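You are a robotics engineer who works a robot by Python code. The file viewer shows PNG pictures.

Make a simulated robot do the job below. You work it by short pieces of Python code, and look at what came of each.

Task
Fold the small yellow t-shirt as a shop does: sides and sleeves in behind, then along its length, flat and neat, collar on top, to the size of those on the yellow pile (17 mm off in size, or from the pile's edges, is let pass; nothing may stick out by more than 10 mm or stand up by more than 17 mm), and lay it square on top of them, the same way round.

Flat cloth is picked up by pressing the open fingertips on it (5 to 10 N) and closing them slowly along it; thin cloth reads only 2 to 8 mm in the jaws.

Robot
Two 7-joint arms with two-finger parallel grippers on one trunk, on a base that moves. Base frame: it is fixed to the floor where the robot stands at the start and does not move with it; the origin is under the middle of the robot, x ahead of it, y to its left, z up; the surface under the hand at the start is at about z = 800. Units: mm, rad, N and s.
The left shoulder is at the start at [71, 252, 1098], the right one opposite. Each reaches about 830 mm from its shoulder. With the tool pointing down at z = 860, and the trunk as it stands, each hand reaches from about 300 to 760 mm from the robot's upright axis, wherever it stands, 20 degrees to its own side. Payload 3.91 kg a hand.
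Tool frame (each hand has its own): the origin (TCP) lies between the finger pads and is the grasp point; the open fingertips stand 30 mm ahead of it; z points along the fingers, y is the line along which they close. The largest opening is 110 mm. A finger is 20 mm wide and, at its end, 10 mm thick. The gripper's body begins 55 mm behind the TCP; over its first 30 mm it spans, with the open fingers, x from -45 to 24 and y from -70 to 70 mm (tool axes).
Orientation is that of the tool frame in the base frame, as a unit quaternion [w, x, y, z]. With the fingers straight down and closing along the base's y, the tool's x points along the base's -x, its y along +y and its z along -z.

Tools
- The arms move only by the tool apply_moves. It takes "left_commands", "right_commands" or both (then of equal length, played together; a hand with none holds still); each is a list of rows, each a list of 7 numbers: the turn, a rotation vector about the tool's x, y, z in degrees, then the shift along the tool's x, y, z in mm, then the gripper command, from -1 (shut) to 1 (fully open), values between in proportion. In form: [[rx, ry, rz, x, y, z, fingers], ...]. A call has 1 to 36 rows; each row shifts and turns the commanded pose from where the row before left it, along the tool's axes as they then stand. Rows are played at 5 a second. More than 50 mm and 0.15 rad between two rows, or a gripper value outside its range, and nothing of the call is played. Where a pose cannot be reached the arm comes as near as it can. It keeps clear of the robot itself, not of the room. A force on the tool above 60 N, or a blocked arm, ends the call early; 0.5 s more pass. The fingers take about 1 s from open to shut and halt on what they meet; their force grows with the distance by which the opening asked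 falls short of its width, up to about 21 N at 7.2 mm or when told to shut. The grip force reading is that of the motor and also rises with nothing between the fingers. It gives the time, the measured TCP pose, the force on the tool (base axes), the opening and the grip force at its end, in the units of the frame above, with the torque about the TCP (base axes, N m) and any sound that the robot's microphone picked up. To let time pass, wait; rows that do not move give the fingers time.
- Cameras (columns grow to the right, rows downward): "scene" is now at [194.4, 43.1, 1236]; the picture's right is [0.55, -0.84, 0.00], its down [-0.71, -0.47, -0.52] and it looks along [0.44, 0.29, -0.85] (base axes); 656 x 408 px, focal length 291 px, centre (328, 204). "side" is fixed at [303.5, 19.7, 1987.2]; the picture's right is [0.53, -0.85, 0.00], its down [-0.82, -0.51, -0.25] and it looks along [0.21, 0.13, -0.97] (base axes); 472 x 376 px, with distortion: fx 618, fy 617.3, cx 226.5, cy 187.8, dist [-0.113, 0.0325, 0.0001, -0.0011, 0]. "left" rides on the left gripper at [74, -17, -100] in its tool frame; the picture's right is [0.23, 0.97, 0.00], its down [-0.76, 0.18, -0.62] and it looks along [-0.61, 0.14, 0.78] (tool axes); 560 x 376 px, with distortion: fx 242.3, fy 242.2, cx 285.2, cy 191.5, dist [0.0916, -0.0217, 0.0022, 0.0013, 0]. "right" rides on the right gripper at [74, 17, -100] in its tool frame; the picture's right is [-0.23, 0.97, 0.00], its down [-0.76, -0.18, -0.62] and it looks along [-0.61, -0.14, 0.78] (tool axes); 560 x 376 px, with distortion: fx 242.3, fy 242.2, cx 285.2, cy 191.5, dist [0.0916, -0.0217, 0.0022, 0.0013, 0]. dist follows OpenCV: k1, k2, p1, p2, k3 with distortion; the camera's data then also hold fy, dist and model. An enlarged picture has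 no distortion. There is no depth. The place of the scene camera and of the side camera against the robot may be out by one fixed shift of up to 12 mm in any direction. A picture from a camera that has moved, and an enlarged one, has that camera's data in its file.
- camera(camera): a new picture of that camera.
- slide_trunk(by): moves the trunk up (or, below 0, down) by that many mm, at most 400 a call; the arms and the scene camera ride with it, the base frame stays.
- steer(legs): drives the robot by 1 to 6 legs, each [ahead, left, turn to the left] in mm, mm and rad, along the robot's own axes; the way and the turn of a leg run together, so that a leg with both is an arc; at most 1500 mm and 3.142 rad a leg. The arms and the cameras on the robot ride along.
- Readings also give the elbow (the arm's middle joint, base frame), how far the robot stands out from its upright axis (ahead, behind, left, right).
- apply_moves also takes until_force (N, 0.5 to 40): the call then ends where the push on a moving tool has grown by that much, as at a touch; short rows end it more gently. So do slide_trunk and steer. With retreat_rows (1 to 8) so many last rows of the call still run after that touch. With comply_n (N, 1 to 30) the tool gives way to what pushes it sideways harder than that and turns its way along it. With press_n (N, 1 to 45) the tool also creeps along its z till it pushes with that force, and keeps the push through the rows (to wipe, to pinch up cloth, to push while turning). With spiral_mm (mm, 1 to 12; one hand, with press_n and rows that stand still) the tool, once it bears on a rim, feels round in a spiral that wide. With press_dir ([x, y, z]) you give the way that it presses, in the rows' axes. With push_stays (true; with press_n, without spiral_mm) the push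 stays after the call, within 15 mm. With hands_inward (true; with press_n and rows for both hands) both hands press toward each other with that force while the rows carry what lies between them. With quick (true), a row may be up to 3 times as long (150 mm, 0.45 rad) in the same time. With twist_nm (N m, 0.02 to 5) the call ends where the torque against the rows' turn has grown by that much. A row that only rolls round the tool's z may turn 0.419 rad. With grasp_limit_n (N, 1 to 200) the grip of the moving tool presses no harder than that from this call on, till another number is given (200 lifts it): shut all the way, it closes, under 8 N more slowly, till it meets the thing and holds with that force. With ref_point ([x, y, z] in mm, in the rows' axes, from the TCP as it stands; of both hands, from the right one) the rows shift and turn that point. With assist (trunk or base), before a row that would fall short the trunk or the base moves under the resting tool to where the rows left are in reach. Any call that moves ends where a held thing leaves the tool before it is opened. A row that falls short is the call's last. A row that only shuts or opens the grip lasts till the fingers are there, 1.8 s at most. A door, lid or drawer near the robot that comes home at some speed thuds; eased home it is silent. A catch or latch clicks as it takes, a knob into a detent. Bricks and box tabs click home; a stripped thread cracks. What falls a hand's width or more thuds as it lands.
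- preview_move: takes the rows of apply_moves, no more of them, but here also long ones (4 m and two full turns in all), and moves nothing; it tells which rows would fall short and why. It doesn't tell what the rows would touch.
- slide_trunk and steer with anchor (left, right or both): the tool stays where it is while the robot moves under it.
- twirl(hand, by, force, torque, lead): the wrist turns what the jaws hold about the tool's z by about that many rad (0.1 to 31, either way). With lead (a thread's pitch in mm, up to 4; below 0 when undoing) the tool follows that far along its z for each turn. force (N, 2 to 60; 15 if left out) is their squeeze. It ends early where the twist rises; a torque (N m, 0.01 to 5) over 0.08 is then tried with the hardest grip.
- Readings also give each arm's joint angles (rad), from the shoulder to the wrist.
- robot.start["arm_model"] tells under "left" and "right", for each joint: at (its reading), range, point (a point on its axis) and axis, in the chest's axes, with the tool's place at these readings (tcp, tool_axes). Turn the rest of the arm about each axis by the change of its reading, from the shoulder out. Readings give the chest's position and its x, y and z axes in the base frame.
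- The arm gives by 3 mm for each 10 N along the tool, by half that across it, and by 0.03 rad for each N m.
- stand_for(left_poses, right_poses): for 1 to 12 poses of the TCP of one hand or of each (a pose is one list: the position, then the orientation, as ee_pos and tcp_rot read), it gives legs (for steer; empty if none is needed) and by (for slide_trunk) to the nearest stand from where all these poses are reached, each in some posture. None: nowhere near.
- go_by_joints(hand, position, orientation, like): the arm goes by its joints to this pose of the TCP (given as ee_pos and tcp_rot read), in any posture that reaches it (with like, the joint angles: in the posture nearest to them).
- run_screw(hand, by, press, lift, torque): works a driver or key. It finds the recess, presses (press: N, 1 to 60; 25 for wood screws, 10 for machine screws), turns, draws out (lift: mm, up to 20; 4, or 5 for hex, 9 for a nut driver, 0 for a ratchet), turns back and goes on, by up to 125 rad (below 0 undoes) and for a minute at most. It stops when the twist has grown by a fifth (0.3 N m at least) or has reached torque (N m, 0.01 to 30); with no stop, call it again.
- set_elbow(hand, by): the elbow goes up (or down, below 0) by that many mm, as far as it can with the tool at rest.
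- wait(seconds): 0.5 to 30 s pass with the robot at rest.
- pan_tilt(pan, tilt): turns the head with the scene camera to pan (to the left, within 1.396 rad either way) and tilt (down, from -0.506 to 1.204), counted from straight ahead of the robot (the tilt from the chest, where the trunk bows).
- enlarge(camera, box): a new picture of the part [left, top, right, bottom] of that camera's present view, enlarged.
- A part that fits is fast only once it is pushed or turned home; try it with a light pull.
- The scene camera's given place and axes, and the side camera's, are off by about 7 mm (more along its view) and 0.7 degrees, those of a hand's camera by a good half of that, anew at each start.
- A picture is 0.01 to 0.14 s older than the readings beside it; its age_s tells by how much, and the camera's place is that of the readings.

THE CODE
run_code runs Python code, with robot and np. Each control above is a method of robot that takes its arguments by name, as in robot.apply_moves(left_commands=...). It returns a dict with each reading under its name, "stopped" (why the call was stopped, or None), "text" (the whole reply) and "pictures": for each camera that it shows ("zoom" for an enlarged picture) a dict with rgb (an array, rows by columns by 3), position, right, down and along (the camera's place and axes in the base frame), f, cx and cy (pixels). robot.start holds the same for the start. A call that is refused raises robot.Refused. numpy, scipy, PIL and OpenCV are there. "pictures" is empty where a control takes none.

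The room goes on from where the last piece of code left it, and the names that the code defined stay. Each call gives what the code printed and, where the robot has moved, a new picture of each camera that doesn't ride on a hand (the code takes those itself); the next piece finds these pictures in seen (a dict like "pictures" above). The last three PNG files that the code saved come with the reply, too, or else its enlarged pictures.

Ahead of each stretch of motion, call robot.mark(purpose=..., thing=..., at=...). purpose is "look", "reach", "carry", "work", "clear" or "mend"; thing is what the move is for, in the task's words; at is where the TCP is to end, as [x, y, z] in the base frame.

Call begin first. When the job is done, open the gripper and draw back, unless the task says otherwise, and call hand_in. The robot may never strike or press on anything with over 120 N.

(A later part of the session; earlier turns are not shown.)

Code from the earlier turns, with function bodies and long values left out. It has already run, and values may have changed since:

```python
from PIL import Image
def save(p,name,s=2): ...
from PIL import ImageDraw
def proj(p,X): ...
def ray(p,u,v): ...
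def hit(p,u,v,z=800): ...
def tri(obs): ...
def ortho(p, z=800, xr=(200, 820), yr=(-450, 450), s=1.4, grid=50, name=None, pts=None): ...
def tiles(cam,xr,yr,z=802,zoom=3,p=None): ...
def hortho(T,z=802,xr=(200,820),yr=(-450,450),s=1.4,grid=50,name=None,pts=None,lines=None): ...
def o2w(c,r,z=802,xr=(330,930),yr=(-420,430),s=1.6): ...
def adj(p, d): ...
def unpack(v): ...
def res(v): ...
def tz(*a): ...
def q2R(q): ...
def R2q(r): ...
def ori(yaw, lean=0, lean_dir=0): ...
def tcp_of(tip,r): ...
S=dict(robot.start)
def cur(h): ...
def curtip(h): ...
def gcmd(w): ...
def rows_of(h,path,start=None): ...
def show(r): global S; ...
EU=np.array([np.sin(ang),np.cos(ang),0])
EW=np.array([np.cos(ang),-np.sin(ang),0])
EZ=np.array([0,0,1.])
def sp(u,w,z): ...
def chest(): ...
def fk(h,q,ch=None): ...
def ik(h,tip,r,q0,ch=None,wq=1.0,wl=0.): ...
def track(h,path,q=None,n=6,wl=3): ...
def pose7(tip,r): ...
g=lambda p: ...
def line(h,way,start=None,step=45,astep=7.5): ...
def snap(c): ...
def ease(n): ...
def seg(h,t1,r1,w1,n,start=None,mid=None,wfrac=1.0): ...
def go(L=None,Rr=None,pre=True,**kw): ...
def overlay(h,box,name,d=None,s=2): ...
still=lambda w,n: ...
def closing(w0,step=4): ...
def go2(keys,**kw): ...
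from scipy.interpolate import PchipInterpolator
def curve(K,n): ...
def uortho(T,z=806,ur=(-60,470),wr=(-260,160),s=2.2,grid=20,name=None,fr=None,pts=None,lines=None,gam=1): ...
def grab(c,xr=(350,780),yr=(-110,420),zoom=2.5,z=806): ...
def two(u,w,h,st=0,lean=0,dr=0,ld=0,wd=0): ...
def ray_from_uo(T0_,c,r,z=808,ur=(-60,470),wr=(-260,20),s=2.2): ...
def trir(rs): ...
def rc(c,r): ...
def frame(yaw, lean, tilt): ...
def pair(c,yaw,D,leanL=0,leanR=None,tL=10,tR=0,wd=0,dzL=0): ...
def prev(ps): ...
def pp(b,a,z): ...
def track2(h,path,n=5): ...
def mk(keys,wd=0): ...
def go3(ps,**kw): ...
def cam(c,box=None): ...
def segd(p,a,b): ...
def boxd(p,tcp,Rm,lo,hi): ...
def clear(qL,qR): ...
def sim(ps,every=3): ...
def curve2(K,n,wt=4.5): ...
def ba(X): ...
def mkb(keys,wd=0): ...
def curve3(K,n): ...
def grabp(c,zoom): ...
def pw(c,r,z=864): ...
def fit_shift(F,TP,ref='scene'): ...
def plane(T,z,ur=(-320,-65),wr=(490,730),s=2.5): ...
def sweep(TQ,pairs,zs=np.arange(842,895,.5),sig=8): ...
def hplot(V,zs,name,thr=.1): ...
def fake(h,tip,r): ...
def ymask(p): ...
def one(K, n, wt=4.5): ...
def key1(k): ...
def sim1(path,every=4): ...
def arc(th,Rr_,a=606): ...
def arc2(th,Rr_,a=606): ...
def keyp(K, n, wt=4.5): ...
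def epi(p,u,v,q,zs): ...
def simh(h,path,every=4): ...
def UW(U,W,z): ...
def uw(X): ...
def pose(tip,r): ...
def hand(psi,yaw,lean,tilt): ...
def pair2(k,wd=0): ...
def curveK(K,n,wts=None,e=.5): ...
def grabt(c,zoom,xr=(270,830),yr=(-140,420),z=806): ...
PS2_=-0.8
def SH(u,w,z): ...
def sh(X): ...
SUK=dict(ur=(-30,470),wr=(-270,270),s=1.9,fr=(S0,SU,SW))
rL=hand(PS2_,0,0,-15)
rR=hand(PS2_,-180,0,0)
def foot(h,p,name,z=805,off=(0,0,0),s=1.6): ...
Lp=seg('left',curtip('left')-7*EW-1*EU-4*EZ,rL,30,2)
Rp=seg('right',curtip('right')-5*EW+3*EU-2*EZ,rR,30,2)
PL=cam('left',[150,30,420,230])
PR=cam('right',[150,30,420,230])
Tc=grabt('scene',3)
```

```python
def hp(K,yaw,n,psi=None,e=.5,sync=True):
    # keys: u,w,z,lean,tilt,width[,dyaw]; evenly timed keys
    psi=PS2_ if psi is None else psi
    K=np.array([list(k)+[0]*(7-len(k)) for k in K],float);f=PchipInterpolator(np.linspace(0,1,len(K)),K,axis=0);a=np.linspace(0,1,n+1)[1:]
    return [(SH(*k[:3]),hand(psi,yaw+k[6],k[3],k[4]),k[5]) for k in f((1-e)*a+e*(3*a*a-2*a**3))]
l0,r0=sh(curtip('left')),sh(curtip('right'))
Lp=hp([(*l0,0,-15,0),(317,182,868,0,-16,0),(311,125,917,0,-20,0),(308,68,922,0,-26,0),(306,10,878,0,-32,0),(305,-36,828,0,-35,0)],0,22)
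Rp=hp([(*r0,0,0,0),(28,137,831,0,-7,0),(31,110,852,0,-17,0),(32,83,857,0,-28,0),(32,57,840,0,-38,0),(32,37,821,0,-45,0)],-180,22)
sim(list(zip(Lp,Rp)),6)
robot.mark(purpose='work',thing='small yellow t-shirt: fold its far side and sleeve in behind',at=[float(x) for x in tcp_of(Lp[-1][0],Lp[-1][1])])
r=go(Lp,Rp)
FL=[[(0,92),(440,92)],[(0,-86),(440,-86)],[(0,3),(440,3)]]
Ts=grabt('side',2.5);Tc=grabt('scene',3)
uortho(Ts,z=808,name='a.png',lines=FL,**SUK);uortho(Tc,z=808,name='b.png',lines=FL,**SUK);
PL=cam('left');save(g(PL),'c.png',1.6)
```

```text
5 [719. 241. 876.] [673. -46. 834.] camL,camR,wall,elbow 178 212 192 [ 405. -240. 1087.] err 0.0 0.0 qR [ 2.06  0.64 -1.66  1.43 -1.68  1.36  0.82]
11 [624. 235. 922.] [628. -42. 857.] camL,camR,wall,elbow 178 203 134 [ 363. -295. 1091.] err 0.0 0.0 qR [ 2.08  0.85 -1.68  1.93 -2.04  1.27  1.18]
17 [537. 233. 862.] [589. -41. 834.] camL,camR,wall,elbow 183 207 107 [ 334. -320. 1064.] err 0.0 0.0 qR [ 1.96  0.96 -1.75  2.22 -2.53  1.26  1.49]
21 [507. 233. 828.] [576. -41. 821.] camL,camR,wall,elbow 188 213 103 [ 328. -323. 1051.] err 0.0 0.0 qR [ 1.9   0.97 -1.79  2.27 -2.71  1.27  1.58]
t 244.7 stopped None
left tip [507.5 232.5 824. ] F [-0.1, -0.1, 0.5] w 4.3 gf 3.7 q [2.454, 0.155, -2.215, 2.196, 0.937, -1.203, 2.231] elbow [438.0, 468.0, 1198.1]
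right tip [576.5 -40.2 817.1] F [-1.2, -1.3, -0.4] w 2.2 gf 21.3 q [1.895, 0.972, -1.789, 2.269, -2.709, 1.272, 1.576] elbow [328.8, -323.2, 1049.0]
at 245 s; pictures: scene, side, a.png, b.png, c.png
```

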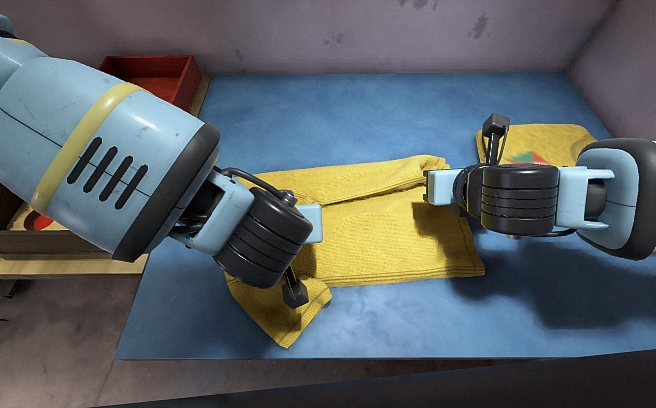

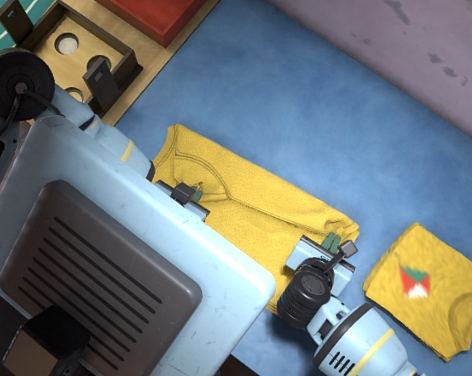

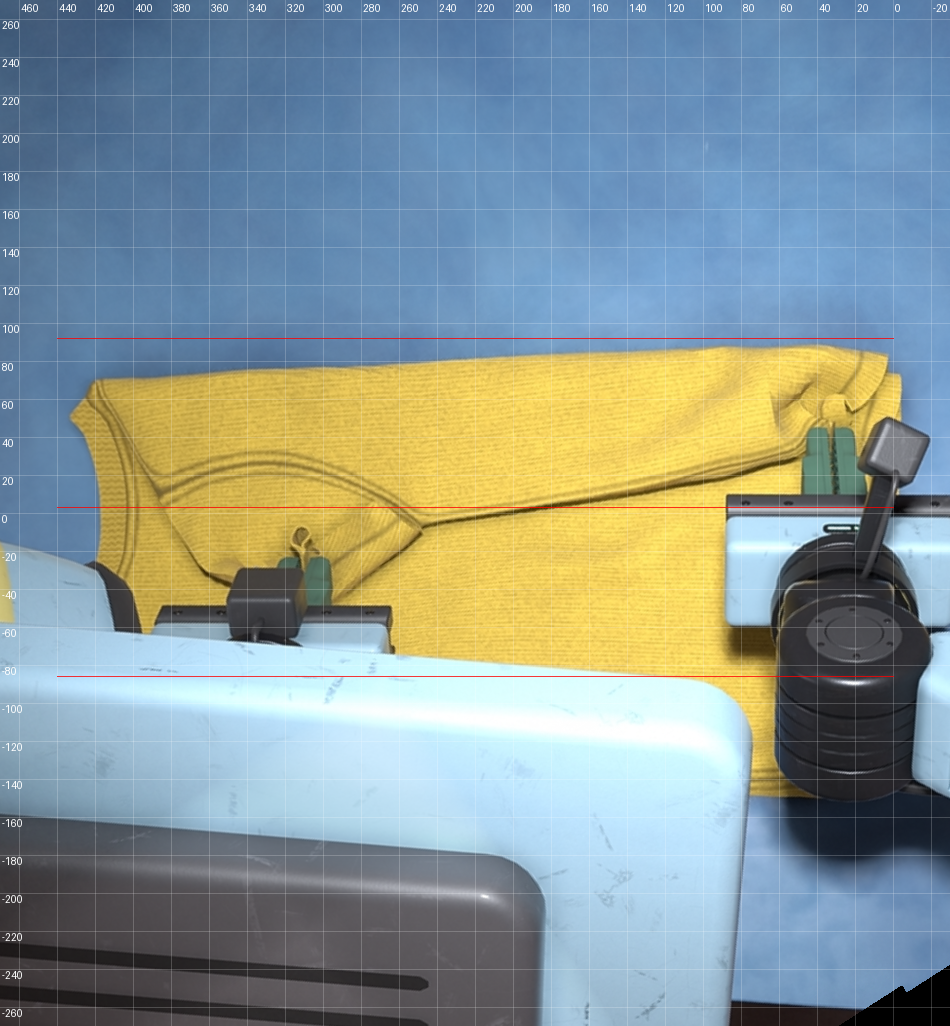

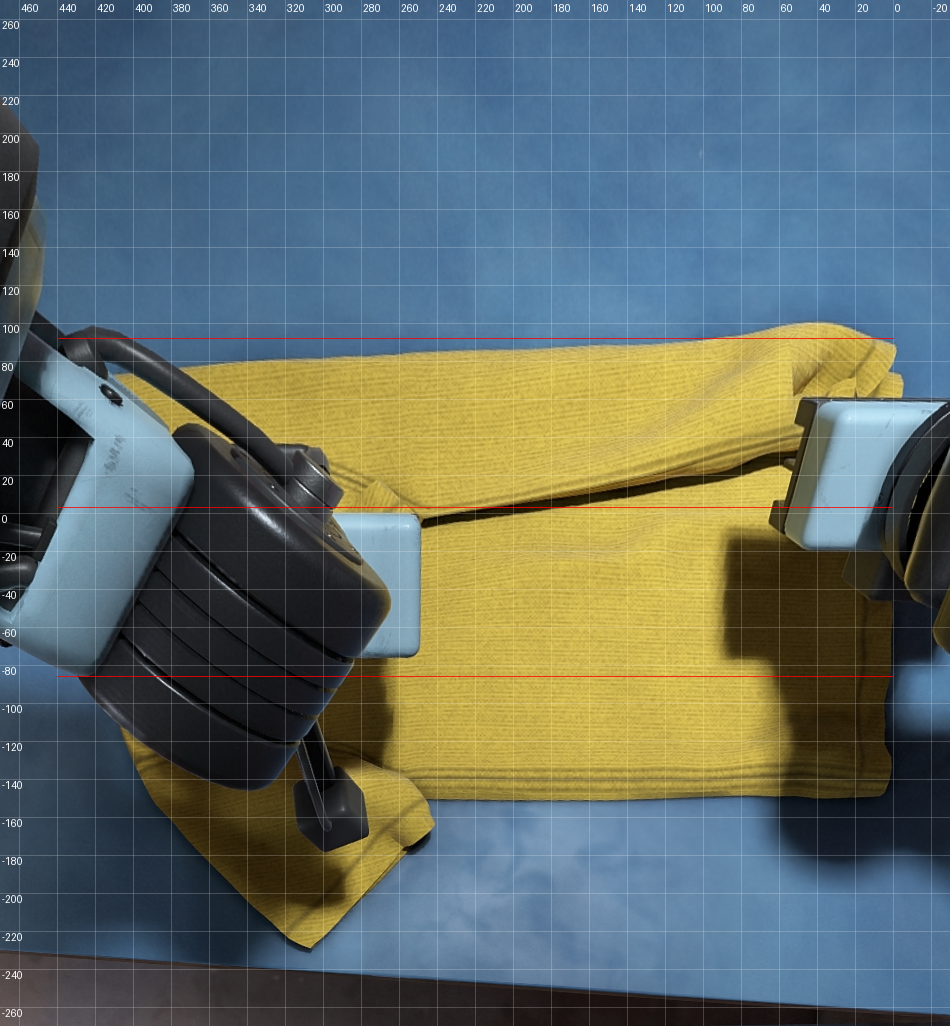

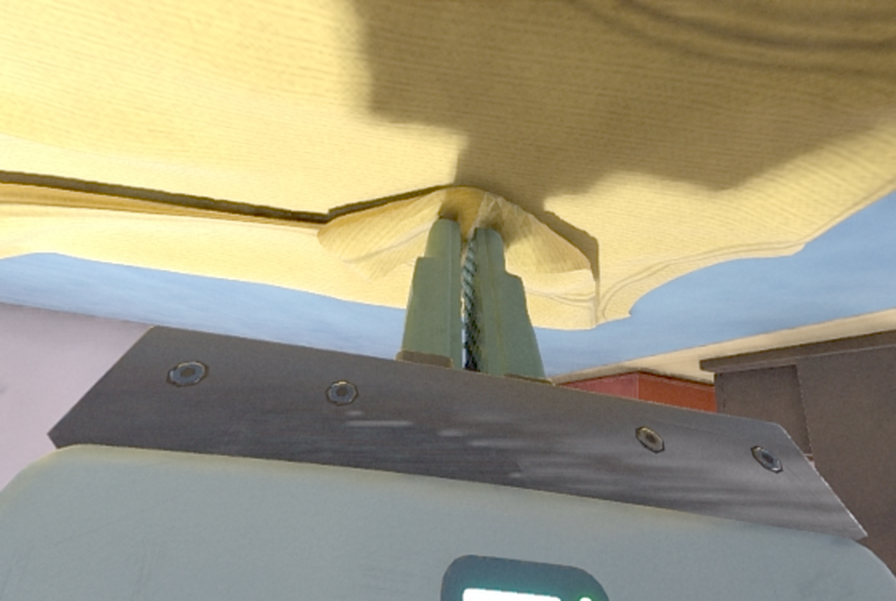

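```python
l0,r0=sh(curtip('left')),sh(curtip('right'))
Lp=hp([(*l0,0,-35,0),(306,15,882,0,-37,0),(307,68,912,0,-42,0),(307,35,888,0,-52,0),(306,-2,850,0,-60,0)],0,18)
Rp=hp([(*r0,0,-45,0),(32,52,835,0,-45,0),(32,68,846,0,-45,0),(32,56,838,0,-47,0),(32,45,828,0,-49,0)],-180,18)
sim(list(zip(Lp,Rp)),6)
r=go(Lp,Rp)
Ts=grabt('side',2.5)
uortho(Ts,z=808,name='a.png',lines=FL,**SUK)
PS=cam('scene',[170,100,520,330]);save(g(PS),'b.png',1.6)
PL=cam('left');save(g(PL),'c.png',1.6)
```

```text
5 [569. 234. 890.] [595. -41. 838.] camL,camR,wall,elbow 175 200 105 [ 334. -321. 1062.] err 0.0 0.0 qR [ 1.95  0.96 -1.78  2.24 -2.64  1.26  1.54]
11 [585. 234. 894.] [598. -41. 840.] camL,camR,wall,elbow 171 201 106 [ 334. -321. 1062.] err 0.0 0.0 qR [ 1.96  0.96 -1.79  2.24 -2.68  1.25  1.56]
17 [541. 234. 850.] [584. -41. 828.] camL,camR,wall,elbow 187 213 103 [ 330. -323. 1053.] err 0.0 0.0 qR [ 1.92  0.97 -1.83  2.28 -2.8   1.27  1.63]
t 248.8 stopped None
left tip [541.2 233.6 851.1] F [0.1, 0.1, 0.0] w 4.3 gf 2.8 q [2.323, 0.122, -2.258, 2.238, 0.475, -1.613, 2.384] elbow [449.2, 457.1, 1153.0]
right tip [584.  -42.1 827.7] F [-1.1, -1.8, -0.4] w 2.2 gf 21.3 q [1.908, 0.981, -1.81, 2.283, -2.801, 1.272, 1.613] elbow [326.9, -325.0, 1050.0]
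at 249 s; pictures: scene, side, a.png, b.png, c.png
```

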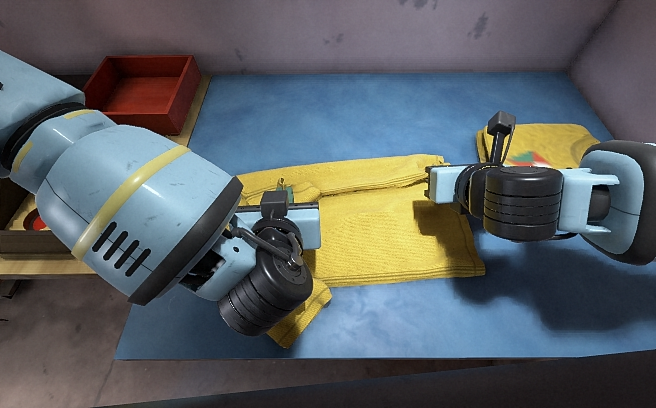

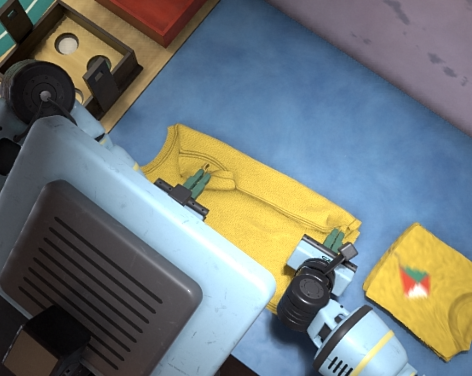

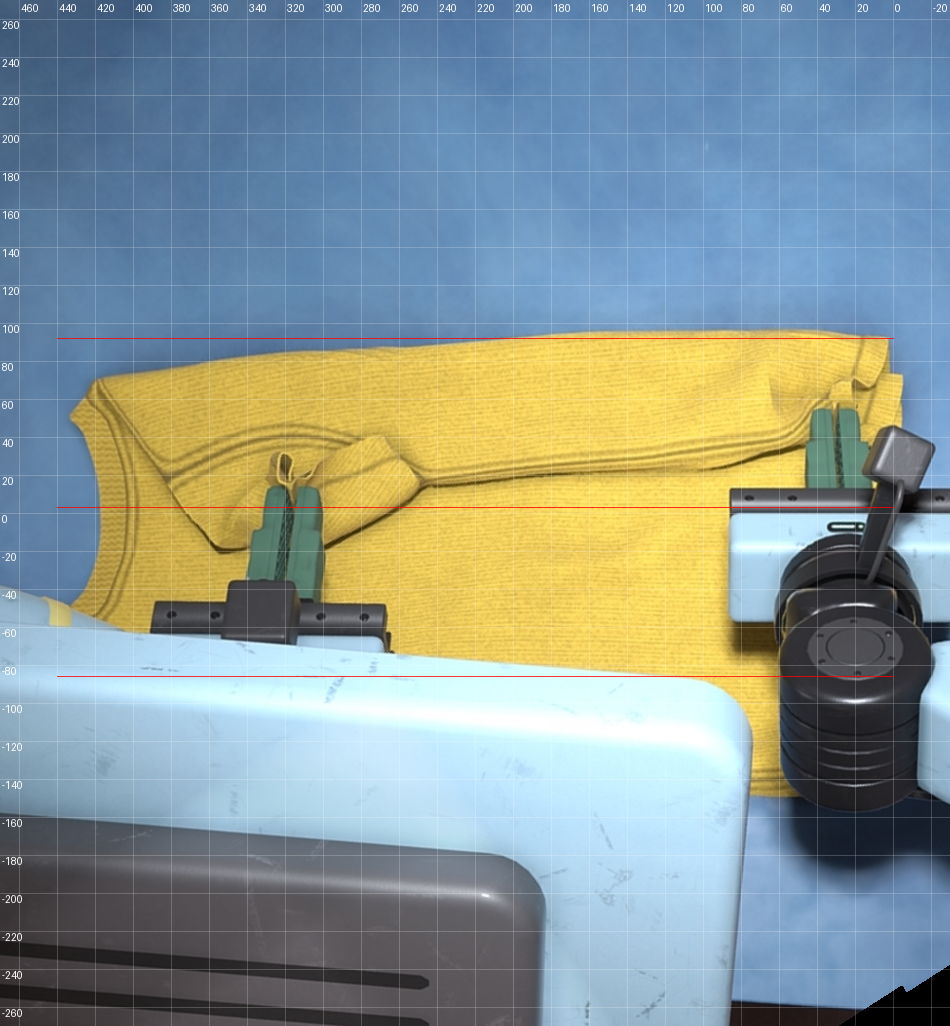

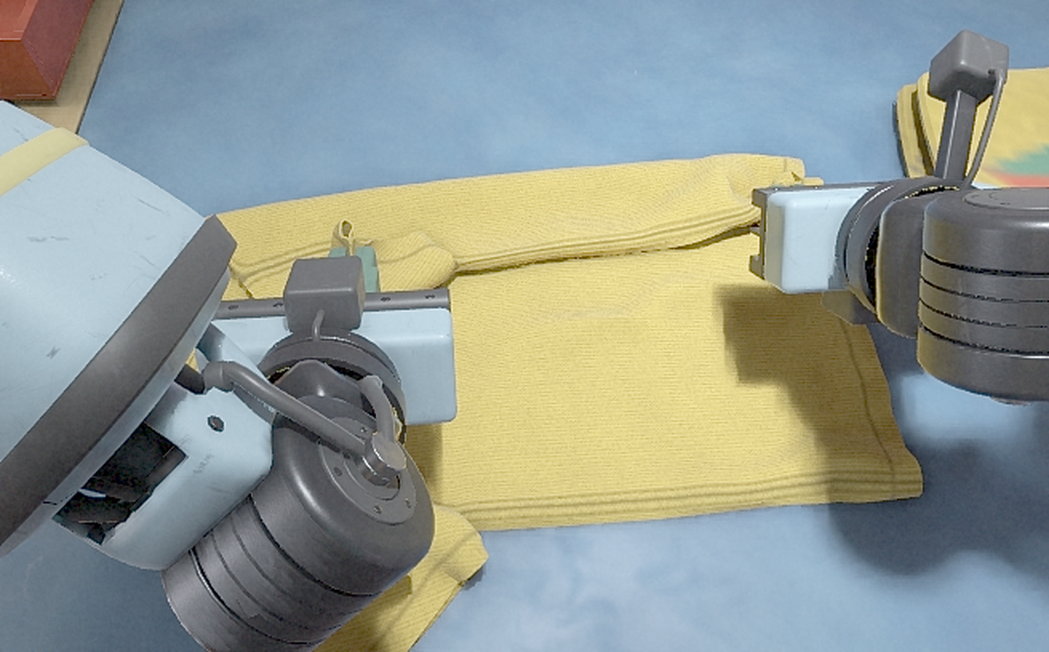

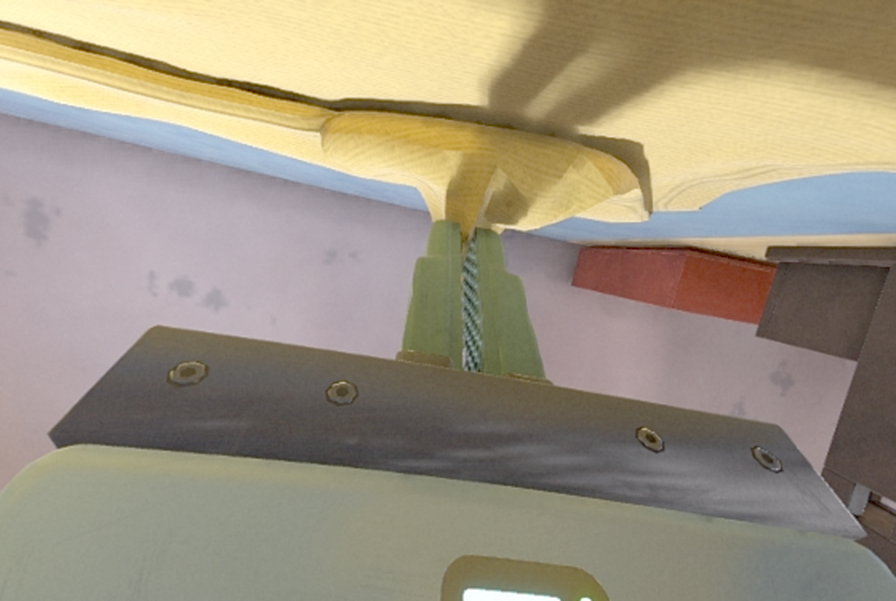

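```python
l0,r0=sh(curtip('left')),sh(curtip('right'))
Lp=hp([(*l0,0,-60,0),(316,55,898,0,-62,0),(328,108,926,0,-64,0)],0,11)
Rp=hp([(*r0,0,-49,0),(37,55,836,0,-48,0),(40,64,843,0,-48,0)],-180,11)
r=go(Lp,Rp)
Ts=grabt('side',2.5)
uortho(Ts,z=808,name='a.png',lines=FL,**SUK)
PS=cam('scene',[170,80,420,260]);save(g(PS),'b.png',1.6)
PL=cam('left');save(g(PL),'c.png',1.6)
```

```text
t 251.4 stopped None
left tip [651.3 254.9 925.4] F [-0.1, -0.1, -0.3] w 4.3 gf 3.3 q [2.473, 0.272, -2.225, 2.037, 0.513, -1.318, 2.159] elbow [431.0, 506.1, 1202.0]
right tip [604.  -32.5 843.1] F [-1.2, -1.5, -0.5] w 2.2 gf 21.0 q [1.941, 0.932, -1.77, 2.222, -2.7, 1.276, 1.574] elbow [340.9, -313.9, 1058.1]
at 251 s; pictures: scene, side, a.png, b.png, c.png
```

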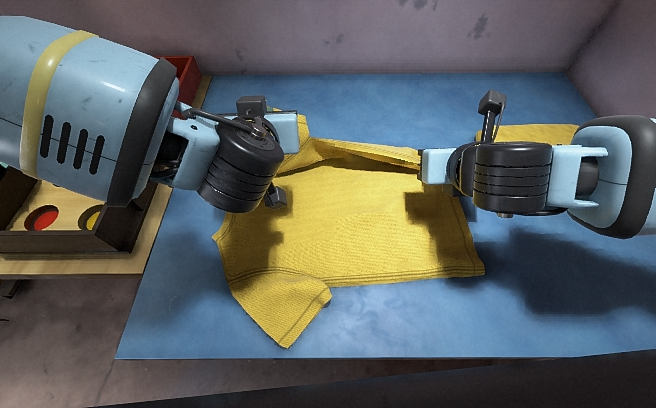

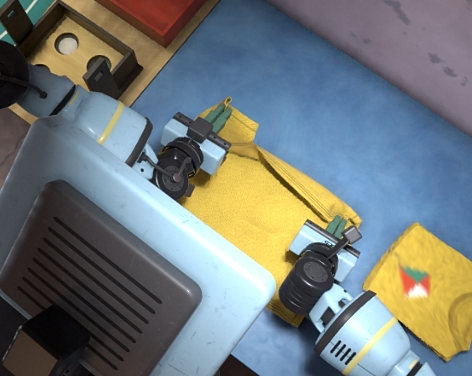

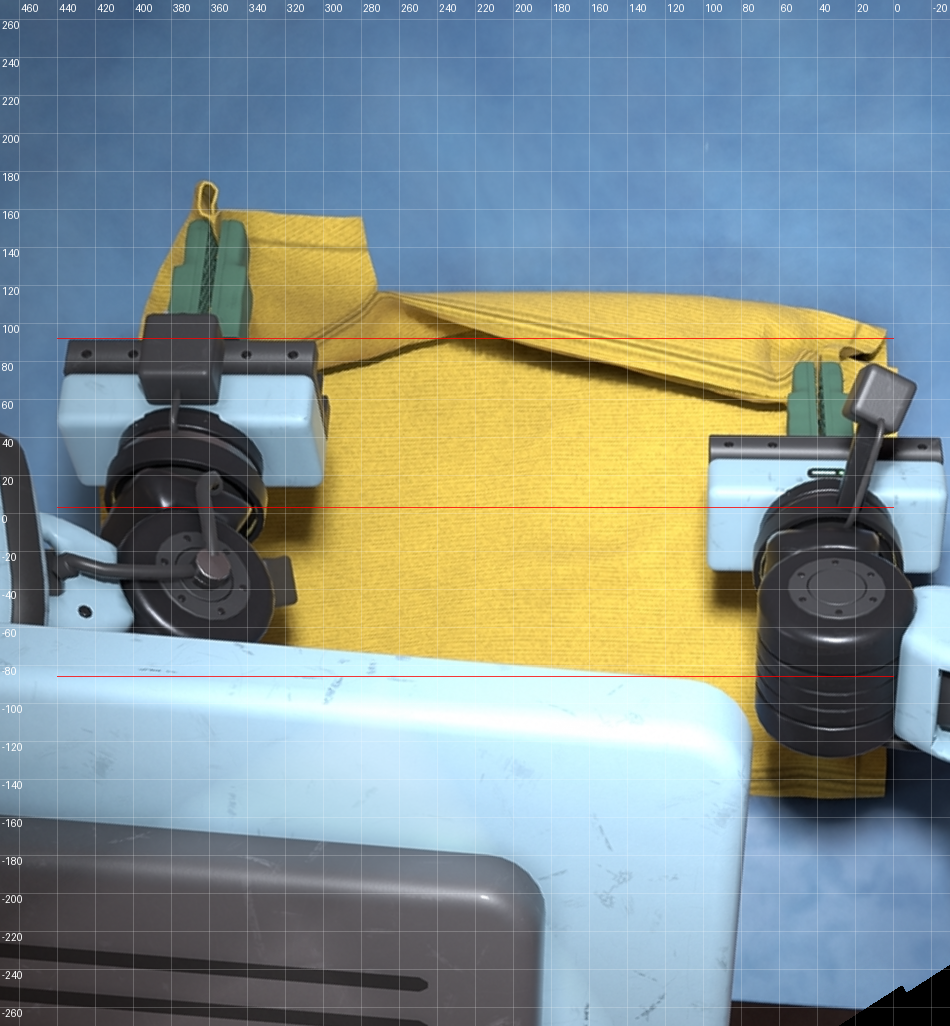

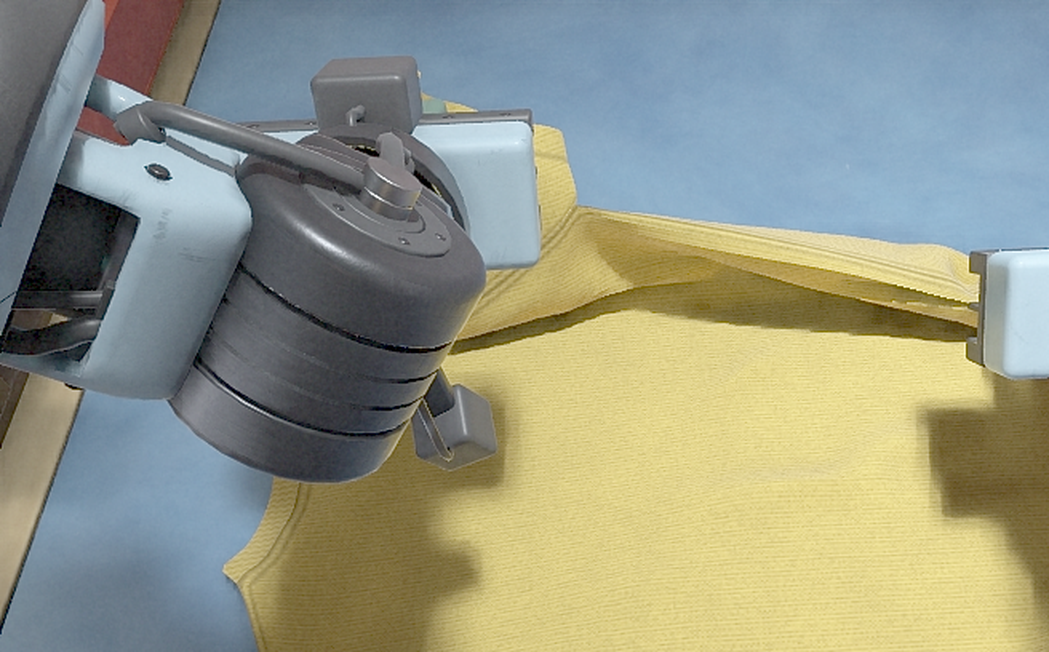

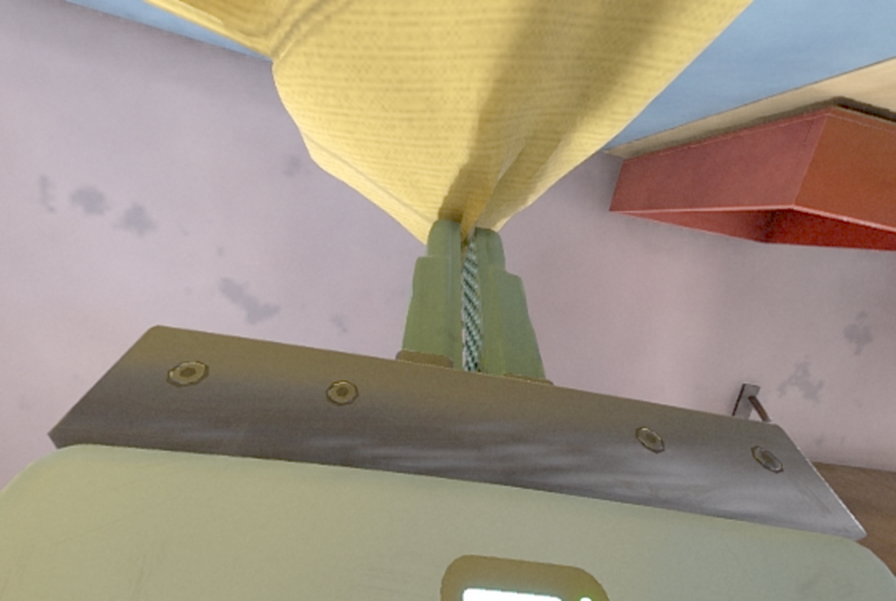

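```python
l0,r0=sh(curtip('left')),sh(curtip('right'))
Lp=hp([(*l0,0,-64,0),(324,150,918,0,-52,0),(322,190,893,0,-40,0)],0,10)
Rp=hp([(*r0,0,-48,0),(40,75,849,0,-44,0),(40,86,853,0,-40,0)],-180,10)
r=go(Lp,Rp)
Ts=grabt('side',2.5)
uortho(Ts,z=808,name='a.png',lines=FL,**SUK)
PS=cam('scene',[170,60,420,240]);save(g(PS),'b.png',1.6)
PL=cam('left');save(g(PL),'c.png',1.6)
```

```text
t 253.8 stopped None
left tip [733.8 246.3 894.2] F [-0.1, 0.1, -0.5] w 4.3 gf 2.9 q [2.436, 0.204, -2.176, 1.504, 1.175, -0.897, 1.538] elbow [438.0, 482.9, 1192.0]
right tip [625.6 -33.9 853.9] F [-1.0, -1.2, -0.3] w 2.2 gf 20.9 q [2.019, 0.901, -1.724, 2.103, -2.423, 1.229, 1.41] elbow [352.1, -307.0, 1075.2]
at 254 s; pictures: scene, side, a.png, b.png, c.png
```

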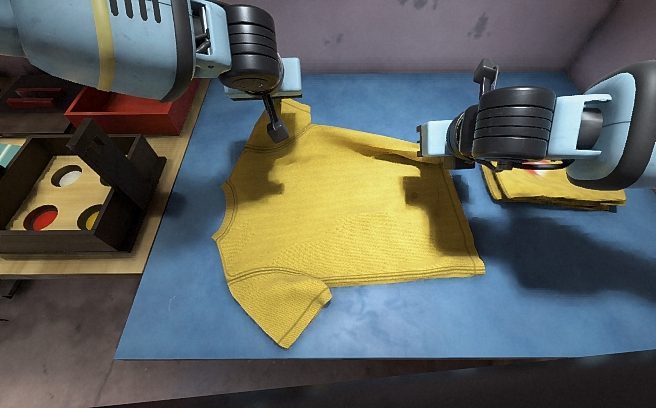

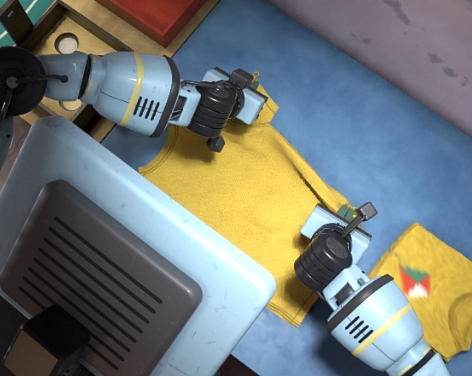

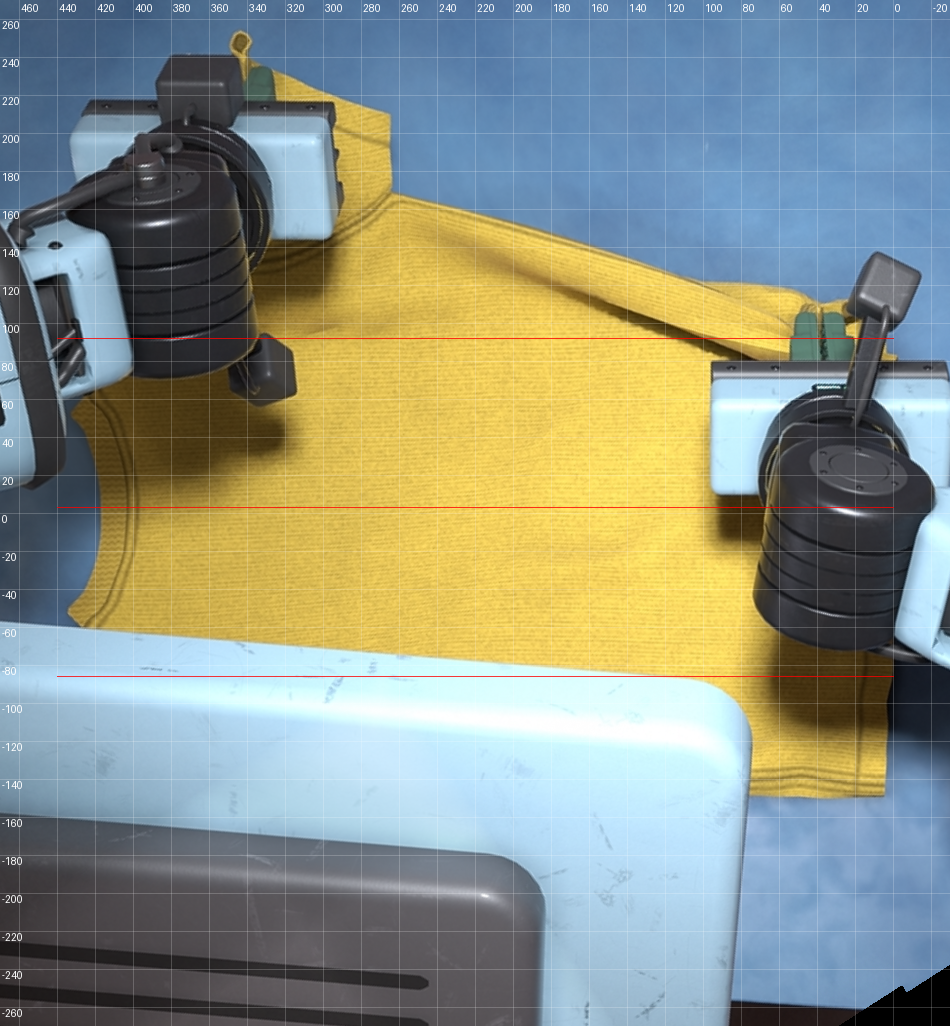

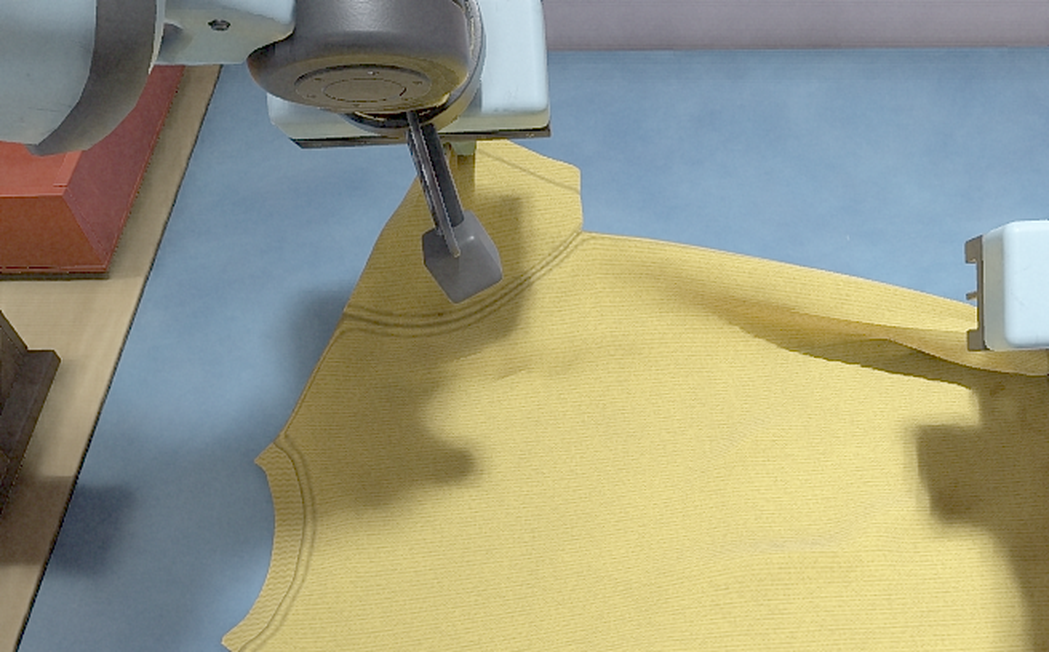

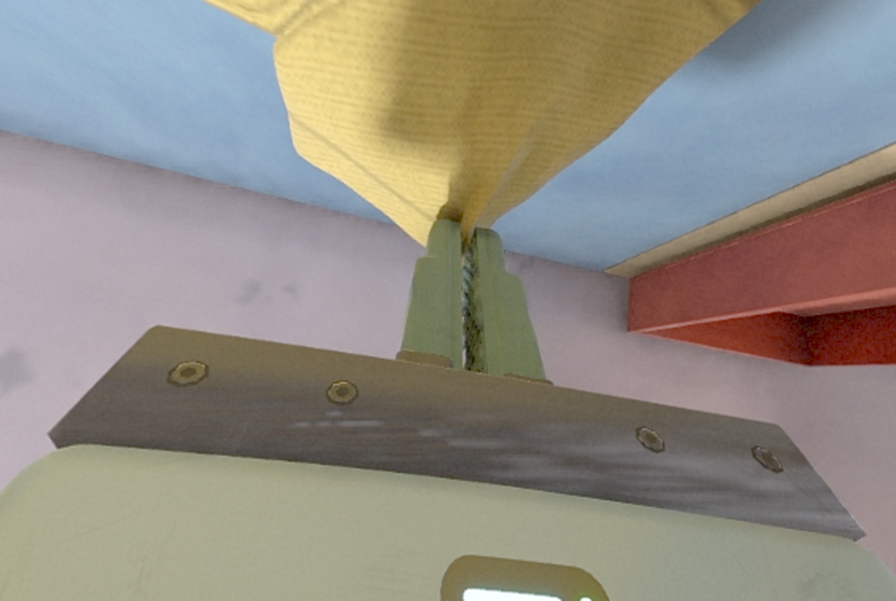

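```python
l0,r0=sh(curtip('left')),sh(curtip('right'))
def door(th,Rr_,wf=92,sg=1): t=np.radians(th);return (wf+sg*Rr_*np.cos(t),804+Rr_*np.sin(t))
for tl_ in ((-68,-92,-90,-72),(-65,-85,-82,-70),(-62,-78,-76,-66)):
    Lp=hp([(*l0,0,-40,0),(323,*door(68,134),0,tl_[0],0),(324,*door(94,134),0,tl_[1],0),(324,*door(120,133),0,tl_[2],0),(324,*door(146,131),0,tl_[3],0)],0,20)
    Rp=hp([(*r0,0,-40,0),(39,80,852,0,-43,0),(39,70,848,0,-45,0),(38,56,840,0,-47,0),(38,42,829,0,-49,0)],-180,20)
    t=prev(list(zip(Lp,Rp)));print(tl_,t[:300])
    if 'short' not in t: break
simh('left',Lp)
```

```text
(-68, -92, -90, -72) every row is in reach
3 [706. 248. 919.] 170 207 121 el [ 437.  516. 1170.] err 0.0 [ 2.37  0.31 -2.08  1.8   0.63 -1.16  1.88]
7 [656. 250. 935.] 179 213 121 el [ 444.  519. 1115.] err 0.0 [ 2.2   0.32 -2.13  2.02  0.02 -1.62  2.1 ]
11 [596. 251. 932.] 200 230 121 el [ 440.  528. 1054.] err 0.0 [ 2.01  0.35 -2.08  2.15 -0.29 -1.87  1.97]
15 [551. 252. 906.] 227 252 121 el [414. 547. 978.] err 0.0 [ 1.74  0.41 -1.89  2.25 -0.42 -1.9   1.74]
19 [527. 252. 877.] 244 262 121 el [384. 556. 927.] err 0.0 [ 1.53  0.44 -1.66  2.33 -0.3  -1.88  1.55]
at 254 s; pictures: scene, side
```

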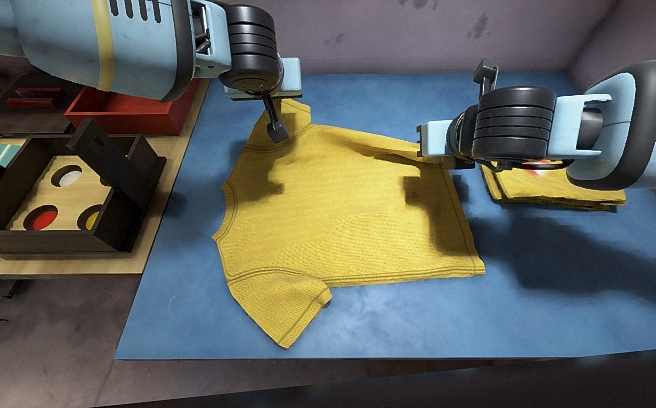

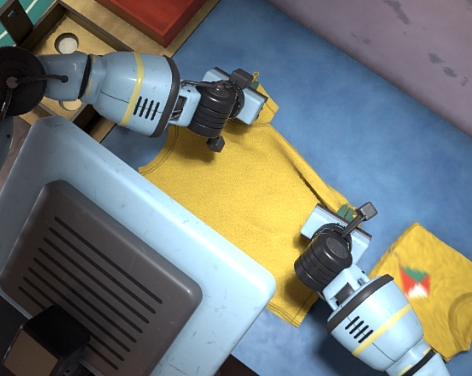

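```python
p=cam('scene');
for uv,z in (((108,255),803),((167,158),803),((0,255),803),((95,232),870),((147,135),870),((85,120),985)): print(uv,hit(p,*uv,z=z).round(0))
def sim0(h,path,every=4,wl=0.):
    q=np.array(S[h+'_joint angles'])
    for i,b in enumerate(path):
        q,e=ik(h,b[0],b[1],q,wl=wl)
        if i%every==every-1 or i==len(path)-1:
            t_,Rm,pts=fk(h,q);cm=t_+Rm@np.array([78,-19 if h=='left' else 19,-110])
            print(i,np.round(b[0]),'el',pts[3].round(0),'wr',pts[5].round(0),'camz %.0f'%cm[2],'err %.1f'%e,q.round(2))
for tl_ in ((-68,-90,-86,-70),(-65,-85,-80,-68),(-62,-78,-74,-64)):
    Lp=hp([(*l0,0,-40,0),(323,*door(68,134),0,tl_[0],0),(324,*door(94,134),0,tl_[1],0),(324,*door(120,133),0,tl_[2],0),(324,*door(146,131),0,tl_[3],0)],0,20)
    print(tl_);sim0('left',Lp)
```

```text
(108, 255) [477. 528. 803.]
(167, 158) [683. 477. 803.]
(0, 255) [493. 705. 803.]
(95, 232) [483. 506. 870.]
(147, 135) [678. 481. 870.]
(85, 120) [586. 477. 985.]
(-68, -90, -86, -70)
3 [706. 248. 919.] el [ 434.  500. 1196.] wr [ 520.  250. 1036.] camz 927 err 0.0 [ 2.46  0.25 -2.2   1.8   0.66 -1.1   1.98]
7 [656. 250. 935.] el [ 444.  485. 1168.] wr [438. 253. 965.] camz 877 err 0.0 [ 2.37  0.2  -2.3   2.02  0.17 -1.58  2.3 ]
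11 [596. 251. 932.] el [ 450.  466. 1148.] wr [377. 254. 936.] camz 857 err 0.0 [ 2.31  0.14 -2.35  2.16  0.06 -1.88  2.36]
15 [551. 252. 906.] el [ 452.  464. 1131.] wr [333. 255. 938.] camz 849 err 0.0 [ 2.26  0.14 -2.31  2.28  0.13 -1.95  2.36]
19 [527. 252. 877.] el [ 452.  476. 1123.] wr [320. 255. 952.] camz 852 err 0.0 [ 2.23  0.18 -2.24  2.34  0.27 -1.87  2.34]
(-65, -85, -80, -68)
3 [706. 248. 919.] el [ 433.  500. 1200.] wr [ 524.  250. 1042.] camz 933 err 0.0 [ 2.47  0.25 -2.2   1.79  0.72 -1.07  1.95]
7 [656. 250. 935.] el [ 441.  490. 1178.] wr [441. 253. 981.] camz 888 err 0.0 [ 2.4   0.22 -2.28  2.03  0.25 -1.52  2.27]
11 [596. 251. 932.] el [ 446.  474. 1162.] wr [378. 254. 957.] camz 870 err 0.0 [ 2.35  0.17 -2.31  2.19  0.16 -1.8   2.35]
15 [551. 252. 906.] el [ 449.  471. 1147.] wr [337. 255. 958.] camz 863 err 0.0 [ 2.31  0.16 -2.28  2.3   0.24 -1.87  2.36]
19 [527. 252. 877.] el [ 451.  475. 1134.] wr [323. 255. 960.] camz 857 err 0.0 [ 2.26  0.18 -2.24  2.34  0.32 -1.83  2.36]
(-62, -78, -74, -64)
3 [706. 248. 919.] el [ 432.  499. 1202.] wr [ 527.  250. 1048.] camz 938 err 0.0 [ 2.48  0.25 -2.19  1.78  0.76 -1.05  1.92]
7 [656. 250. 935.] el [ 436.  496. 1190.] wr [ 446.  253. 1001.] camz 903 err 0.0 [ 2.44  0.24 -2.25  2.04  0.35 -1.43  2.23]
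11 [596. 251. 932.] el [ 441.  484. 1179.] wr [382. 254. 982.] camz 888 err 0.0 [ 2.41  0.2  -2.27  2.22  0.28 -1.69  2.32]
15 [551. 252. 906.] el [ 445.  478. 1165.] wr [343. 254. 978.] camz 878 err 0.0 [ 2.36  0.18 -2.25  2.32  0.35 -1.77  2.35]
19 [527. 252. 877.] el [ 448.  478. 1150.] wr [329. 255. 974.] camz 869 err 0.0 [ 2.31  0.19 -2.23  2.35  0.41 -1.75  2.36]
at 254 s; pictures: none, as the robot has not moved
```

```python
tl_=(-65,-85,-80,-68)
Lp=hp([(*l0,0,-40,0),(323,*door(68,134),0,tl_[0],0),(324,*door(94,134),0,tl_[1],0),(324,*door(120,133),0,tl_[2],0),(324,*door(146,131),0,tl_[3],0)],0,20)
r=go(Lp,Rp)
Ts=grabt('side',2.5)
uortho(Ts,z=808,name='a.png',lines=FL,**SUK)
PS=cam('scene',[170,100,520,330]);save(g(PS),'b.png',1.6)
PL=cam('left');save(g(PL),'c.png',1.6)
```

```text
t 258.7 stopped None
left tip [526.  252.9 876.9] F [0.1, 0.2, 0.2] w 4.1 gf 2.8 q [2.197, 0.234, -2.18, 2.347, 0.272, -1.854, 2.26] elbow [450.1, 493.0, 1110.9]
right tip [580.7 -35.1 828.1] F [-1.2, -1.3, 0.0] w 2.2 gf 21.3 q [1.902, 0.956, -1.796, 2.293, -2.789, 1.314, 1.614] elbow [333.0, -319.9, 1046.8]
at 259 s; pictures: scene, side, a.png, b.png, c.png
```

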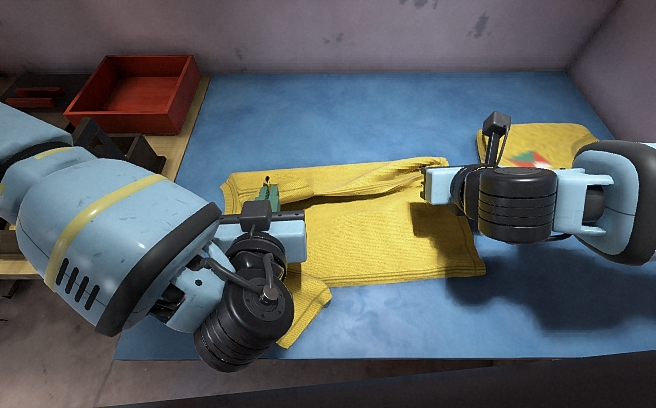

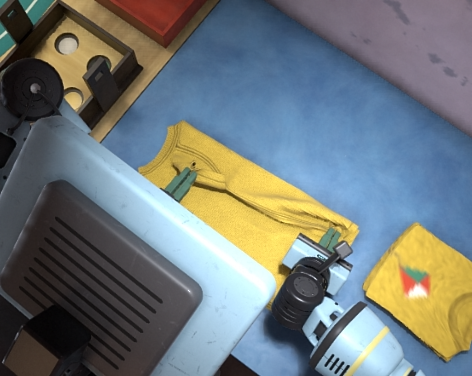

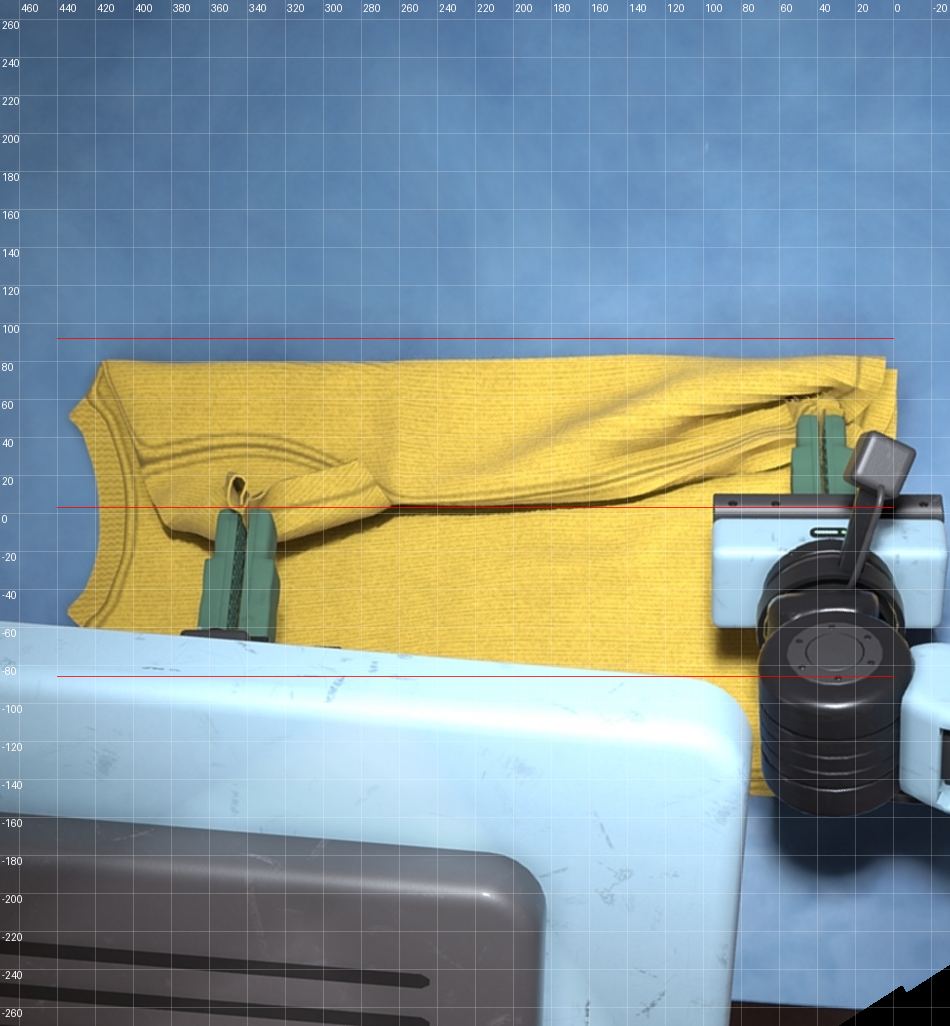

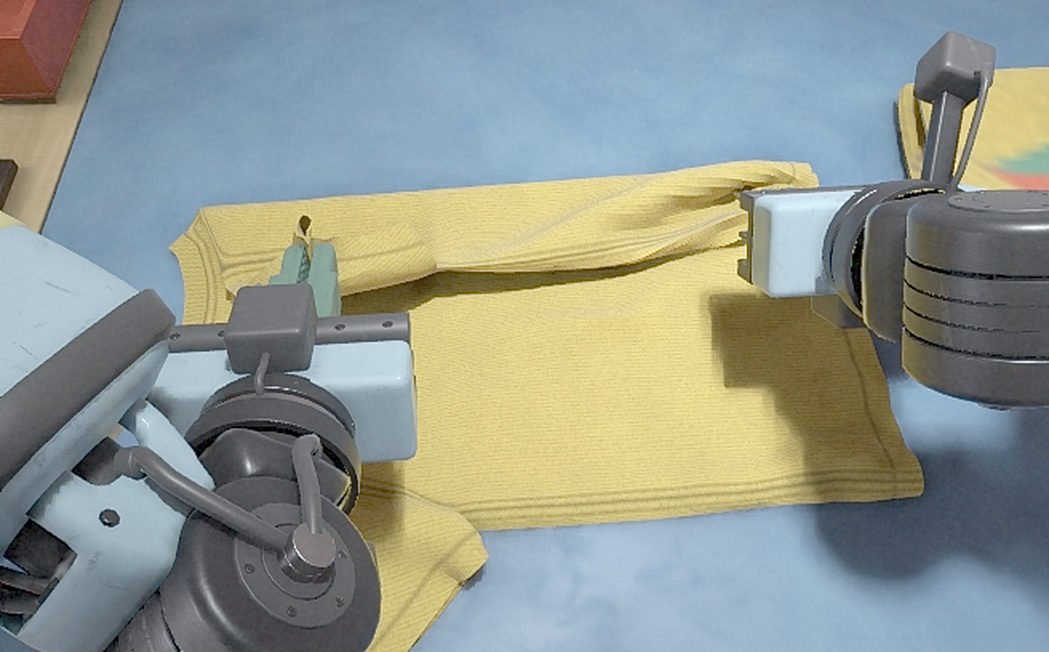

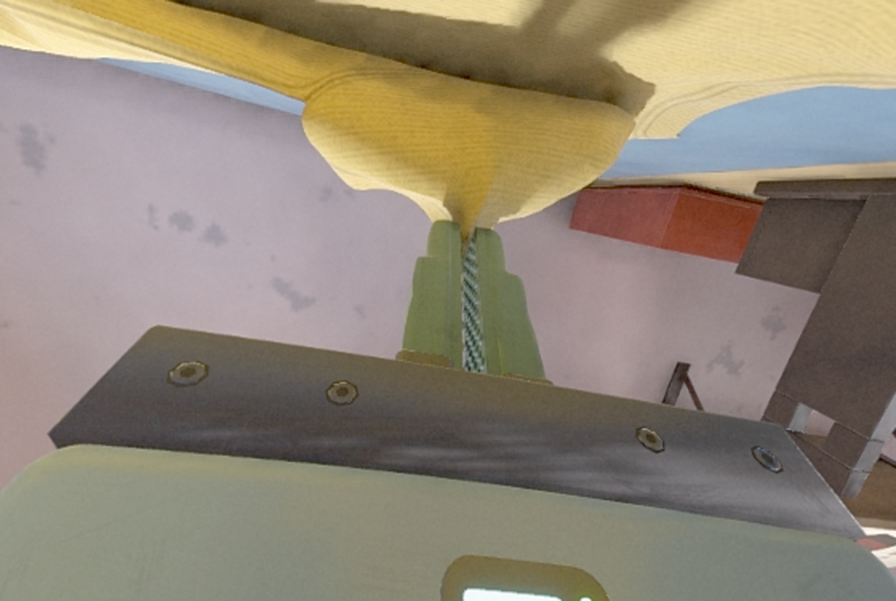

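```python
l0,r0=sh(curtip('left')),sh(curtip('right'))
Lp=hp([(*l0,0,-68,0),(323,-36,871,0,-68,0),(322,-53,862,0,-67,0)],0,7)
Rp=hp([(*r0,0,-49,0),(36,33,828,0,-49,0),(34,24,825,0,-49,0)],-180,7)
r=go(Lp,Rp)
Ts=grabt('side',2.5)
uortho(Ts,z=808,name='a.png',lines=FL,**SUK)
PR=cam('right',[100,0,460,250]);save(g(PR),'b.png',1.6)
PL=cam('left');save(g(PL),'c.png',1.6)
```

```text
t 260.5 stopped None
left tip [490.3 250.1 862.1] F [0.2, 0.2, 0.0] w 4.1 gf 3.2 q [2.129, 0.164, -2.208, 2.393, 0.26, -1.977, 2.32] elbow [452.9, 471.0, 1090.0]
right tip [563.4 -38.6 825.4] F [-1.0, -1.8, -0.2] w 2.2 gf 20.8 q [1.869, 0.99, -1.805, 2.346, -2.843, 1.33, 1.639] elbow [323.1, -327.1, 1042.9]
at 261 s; pictures: scene, side, a.png, b.png, c.png
```

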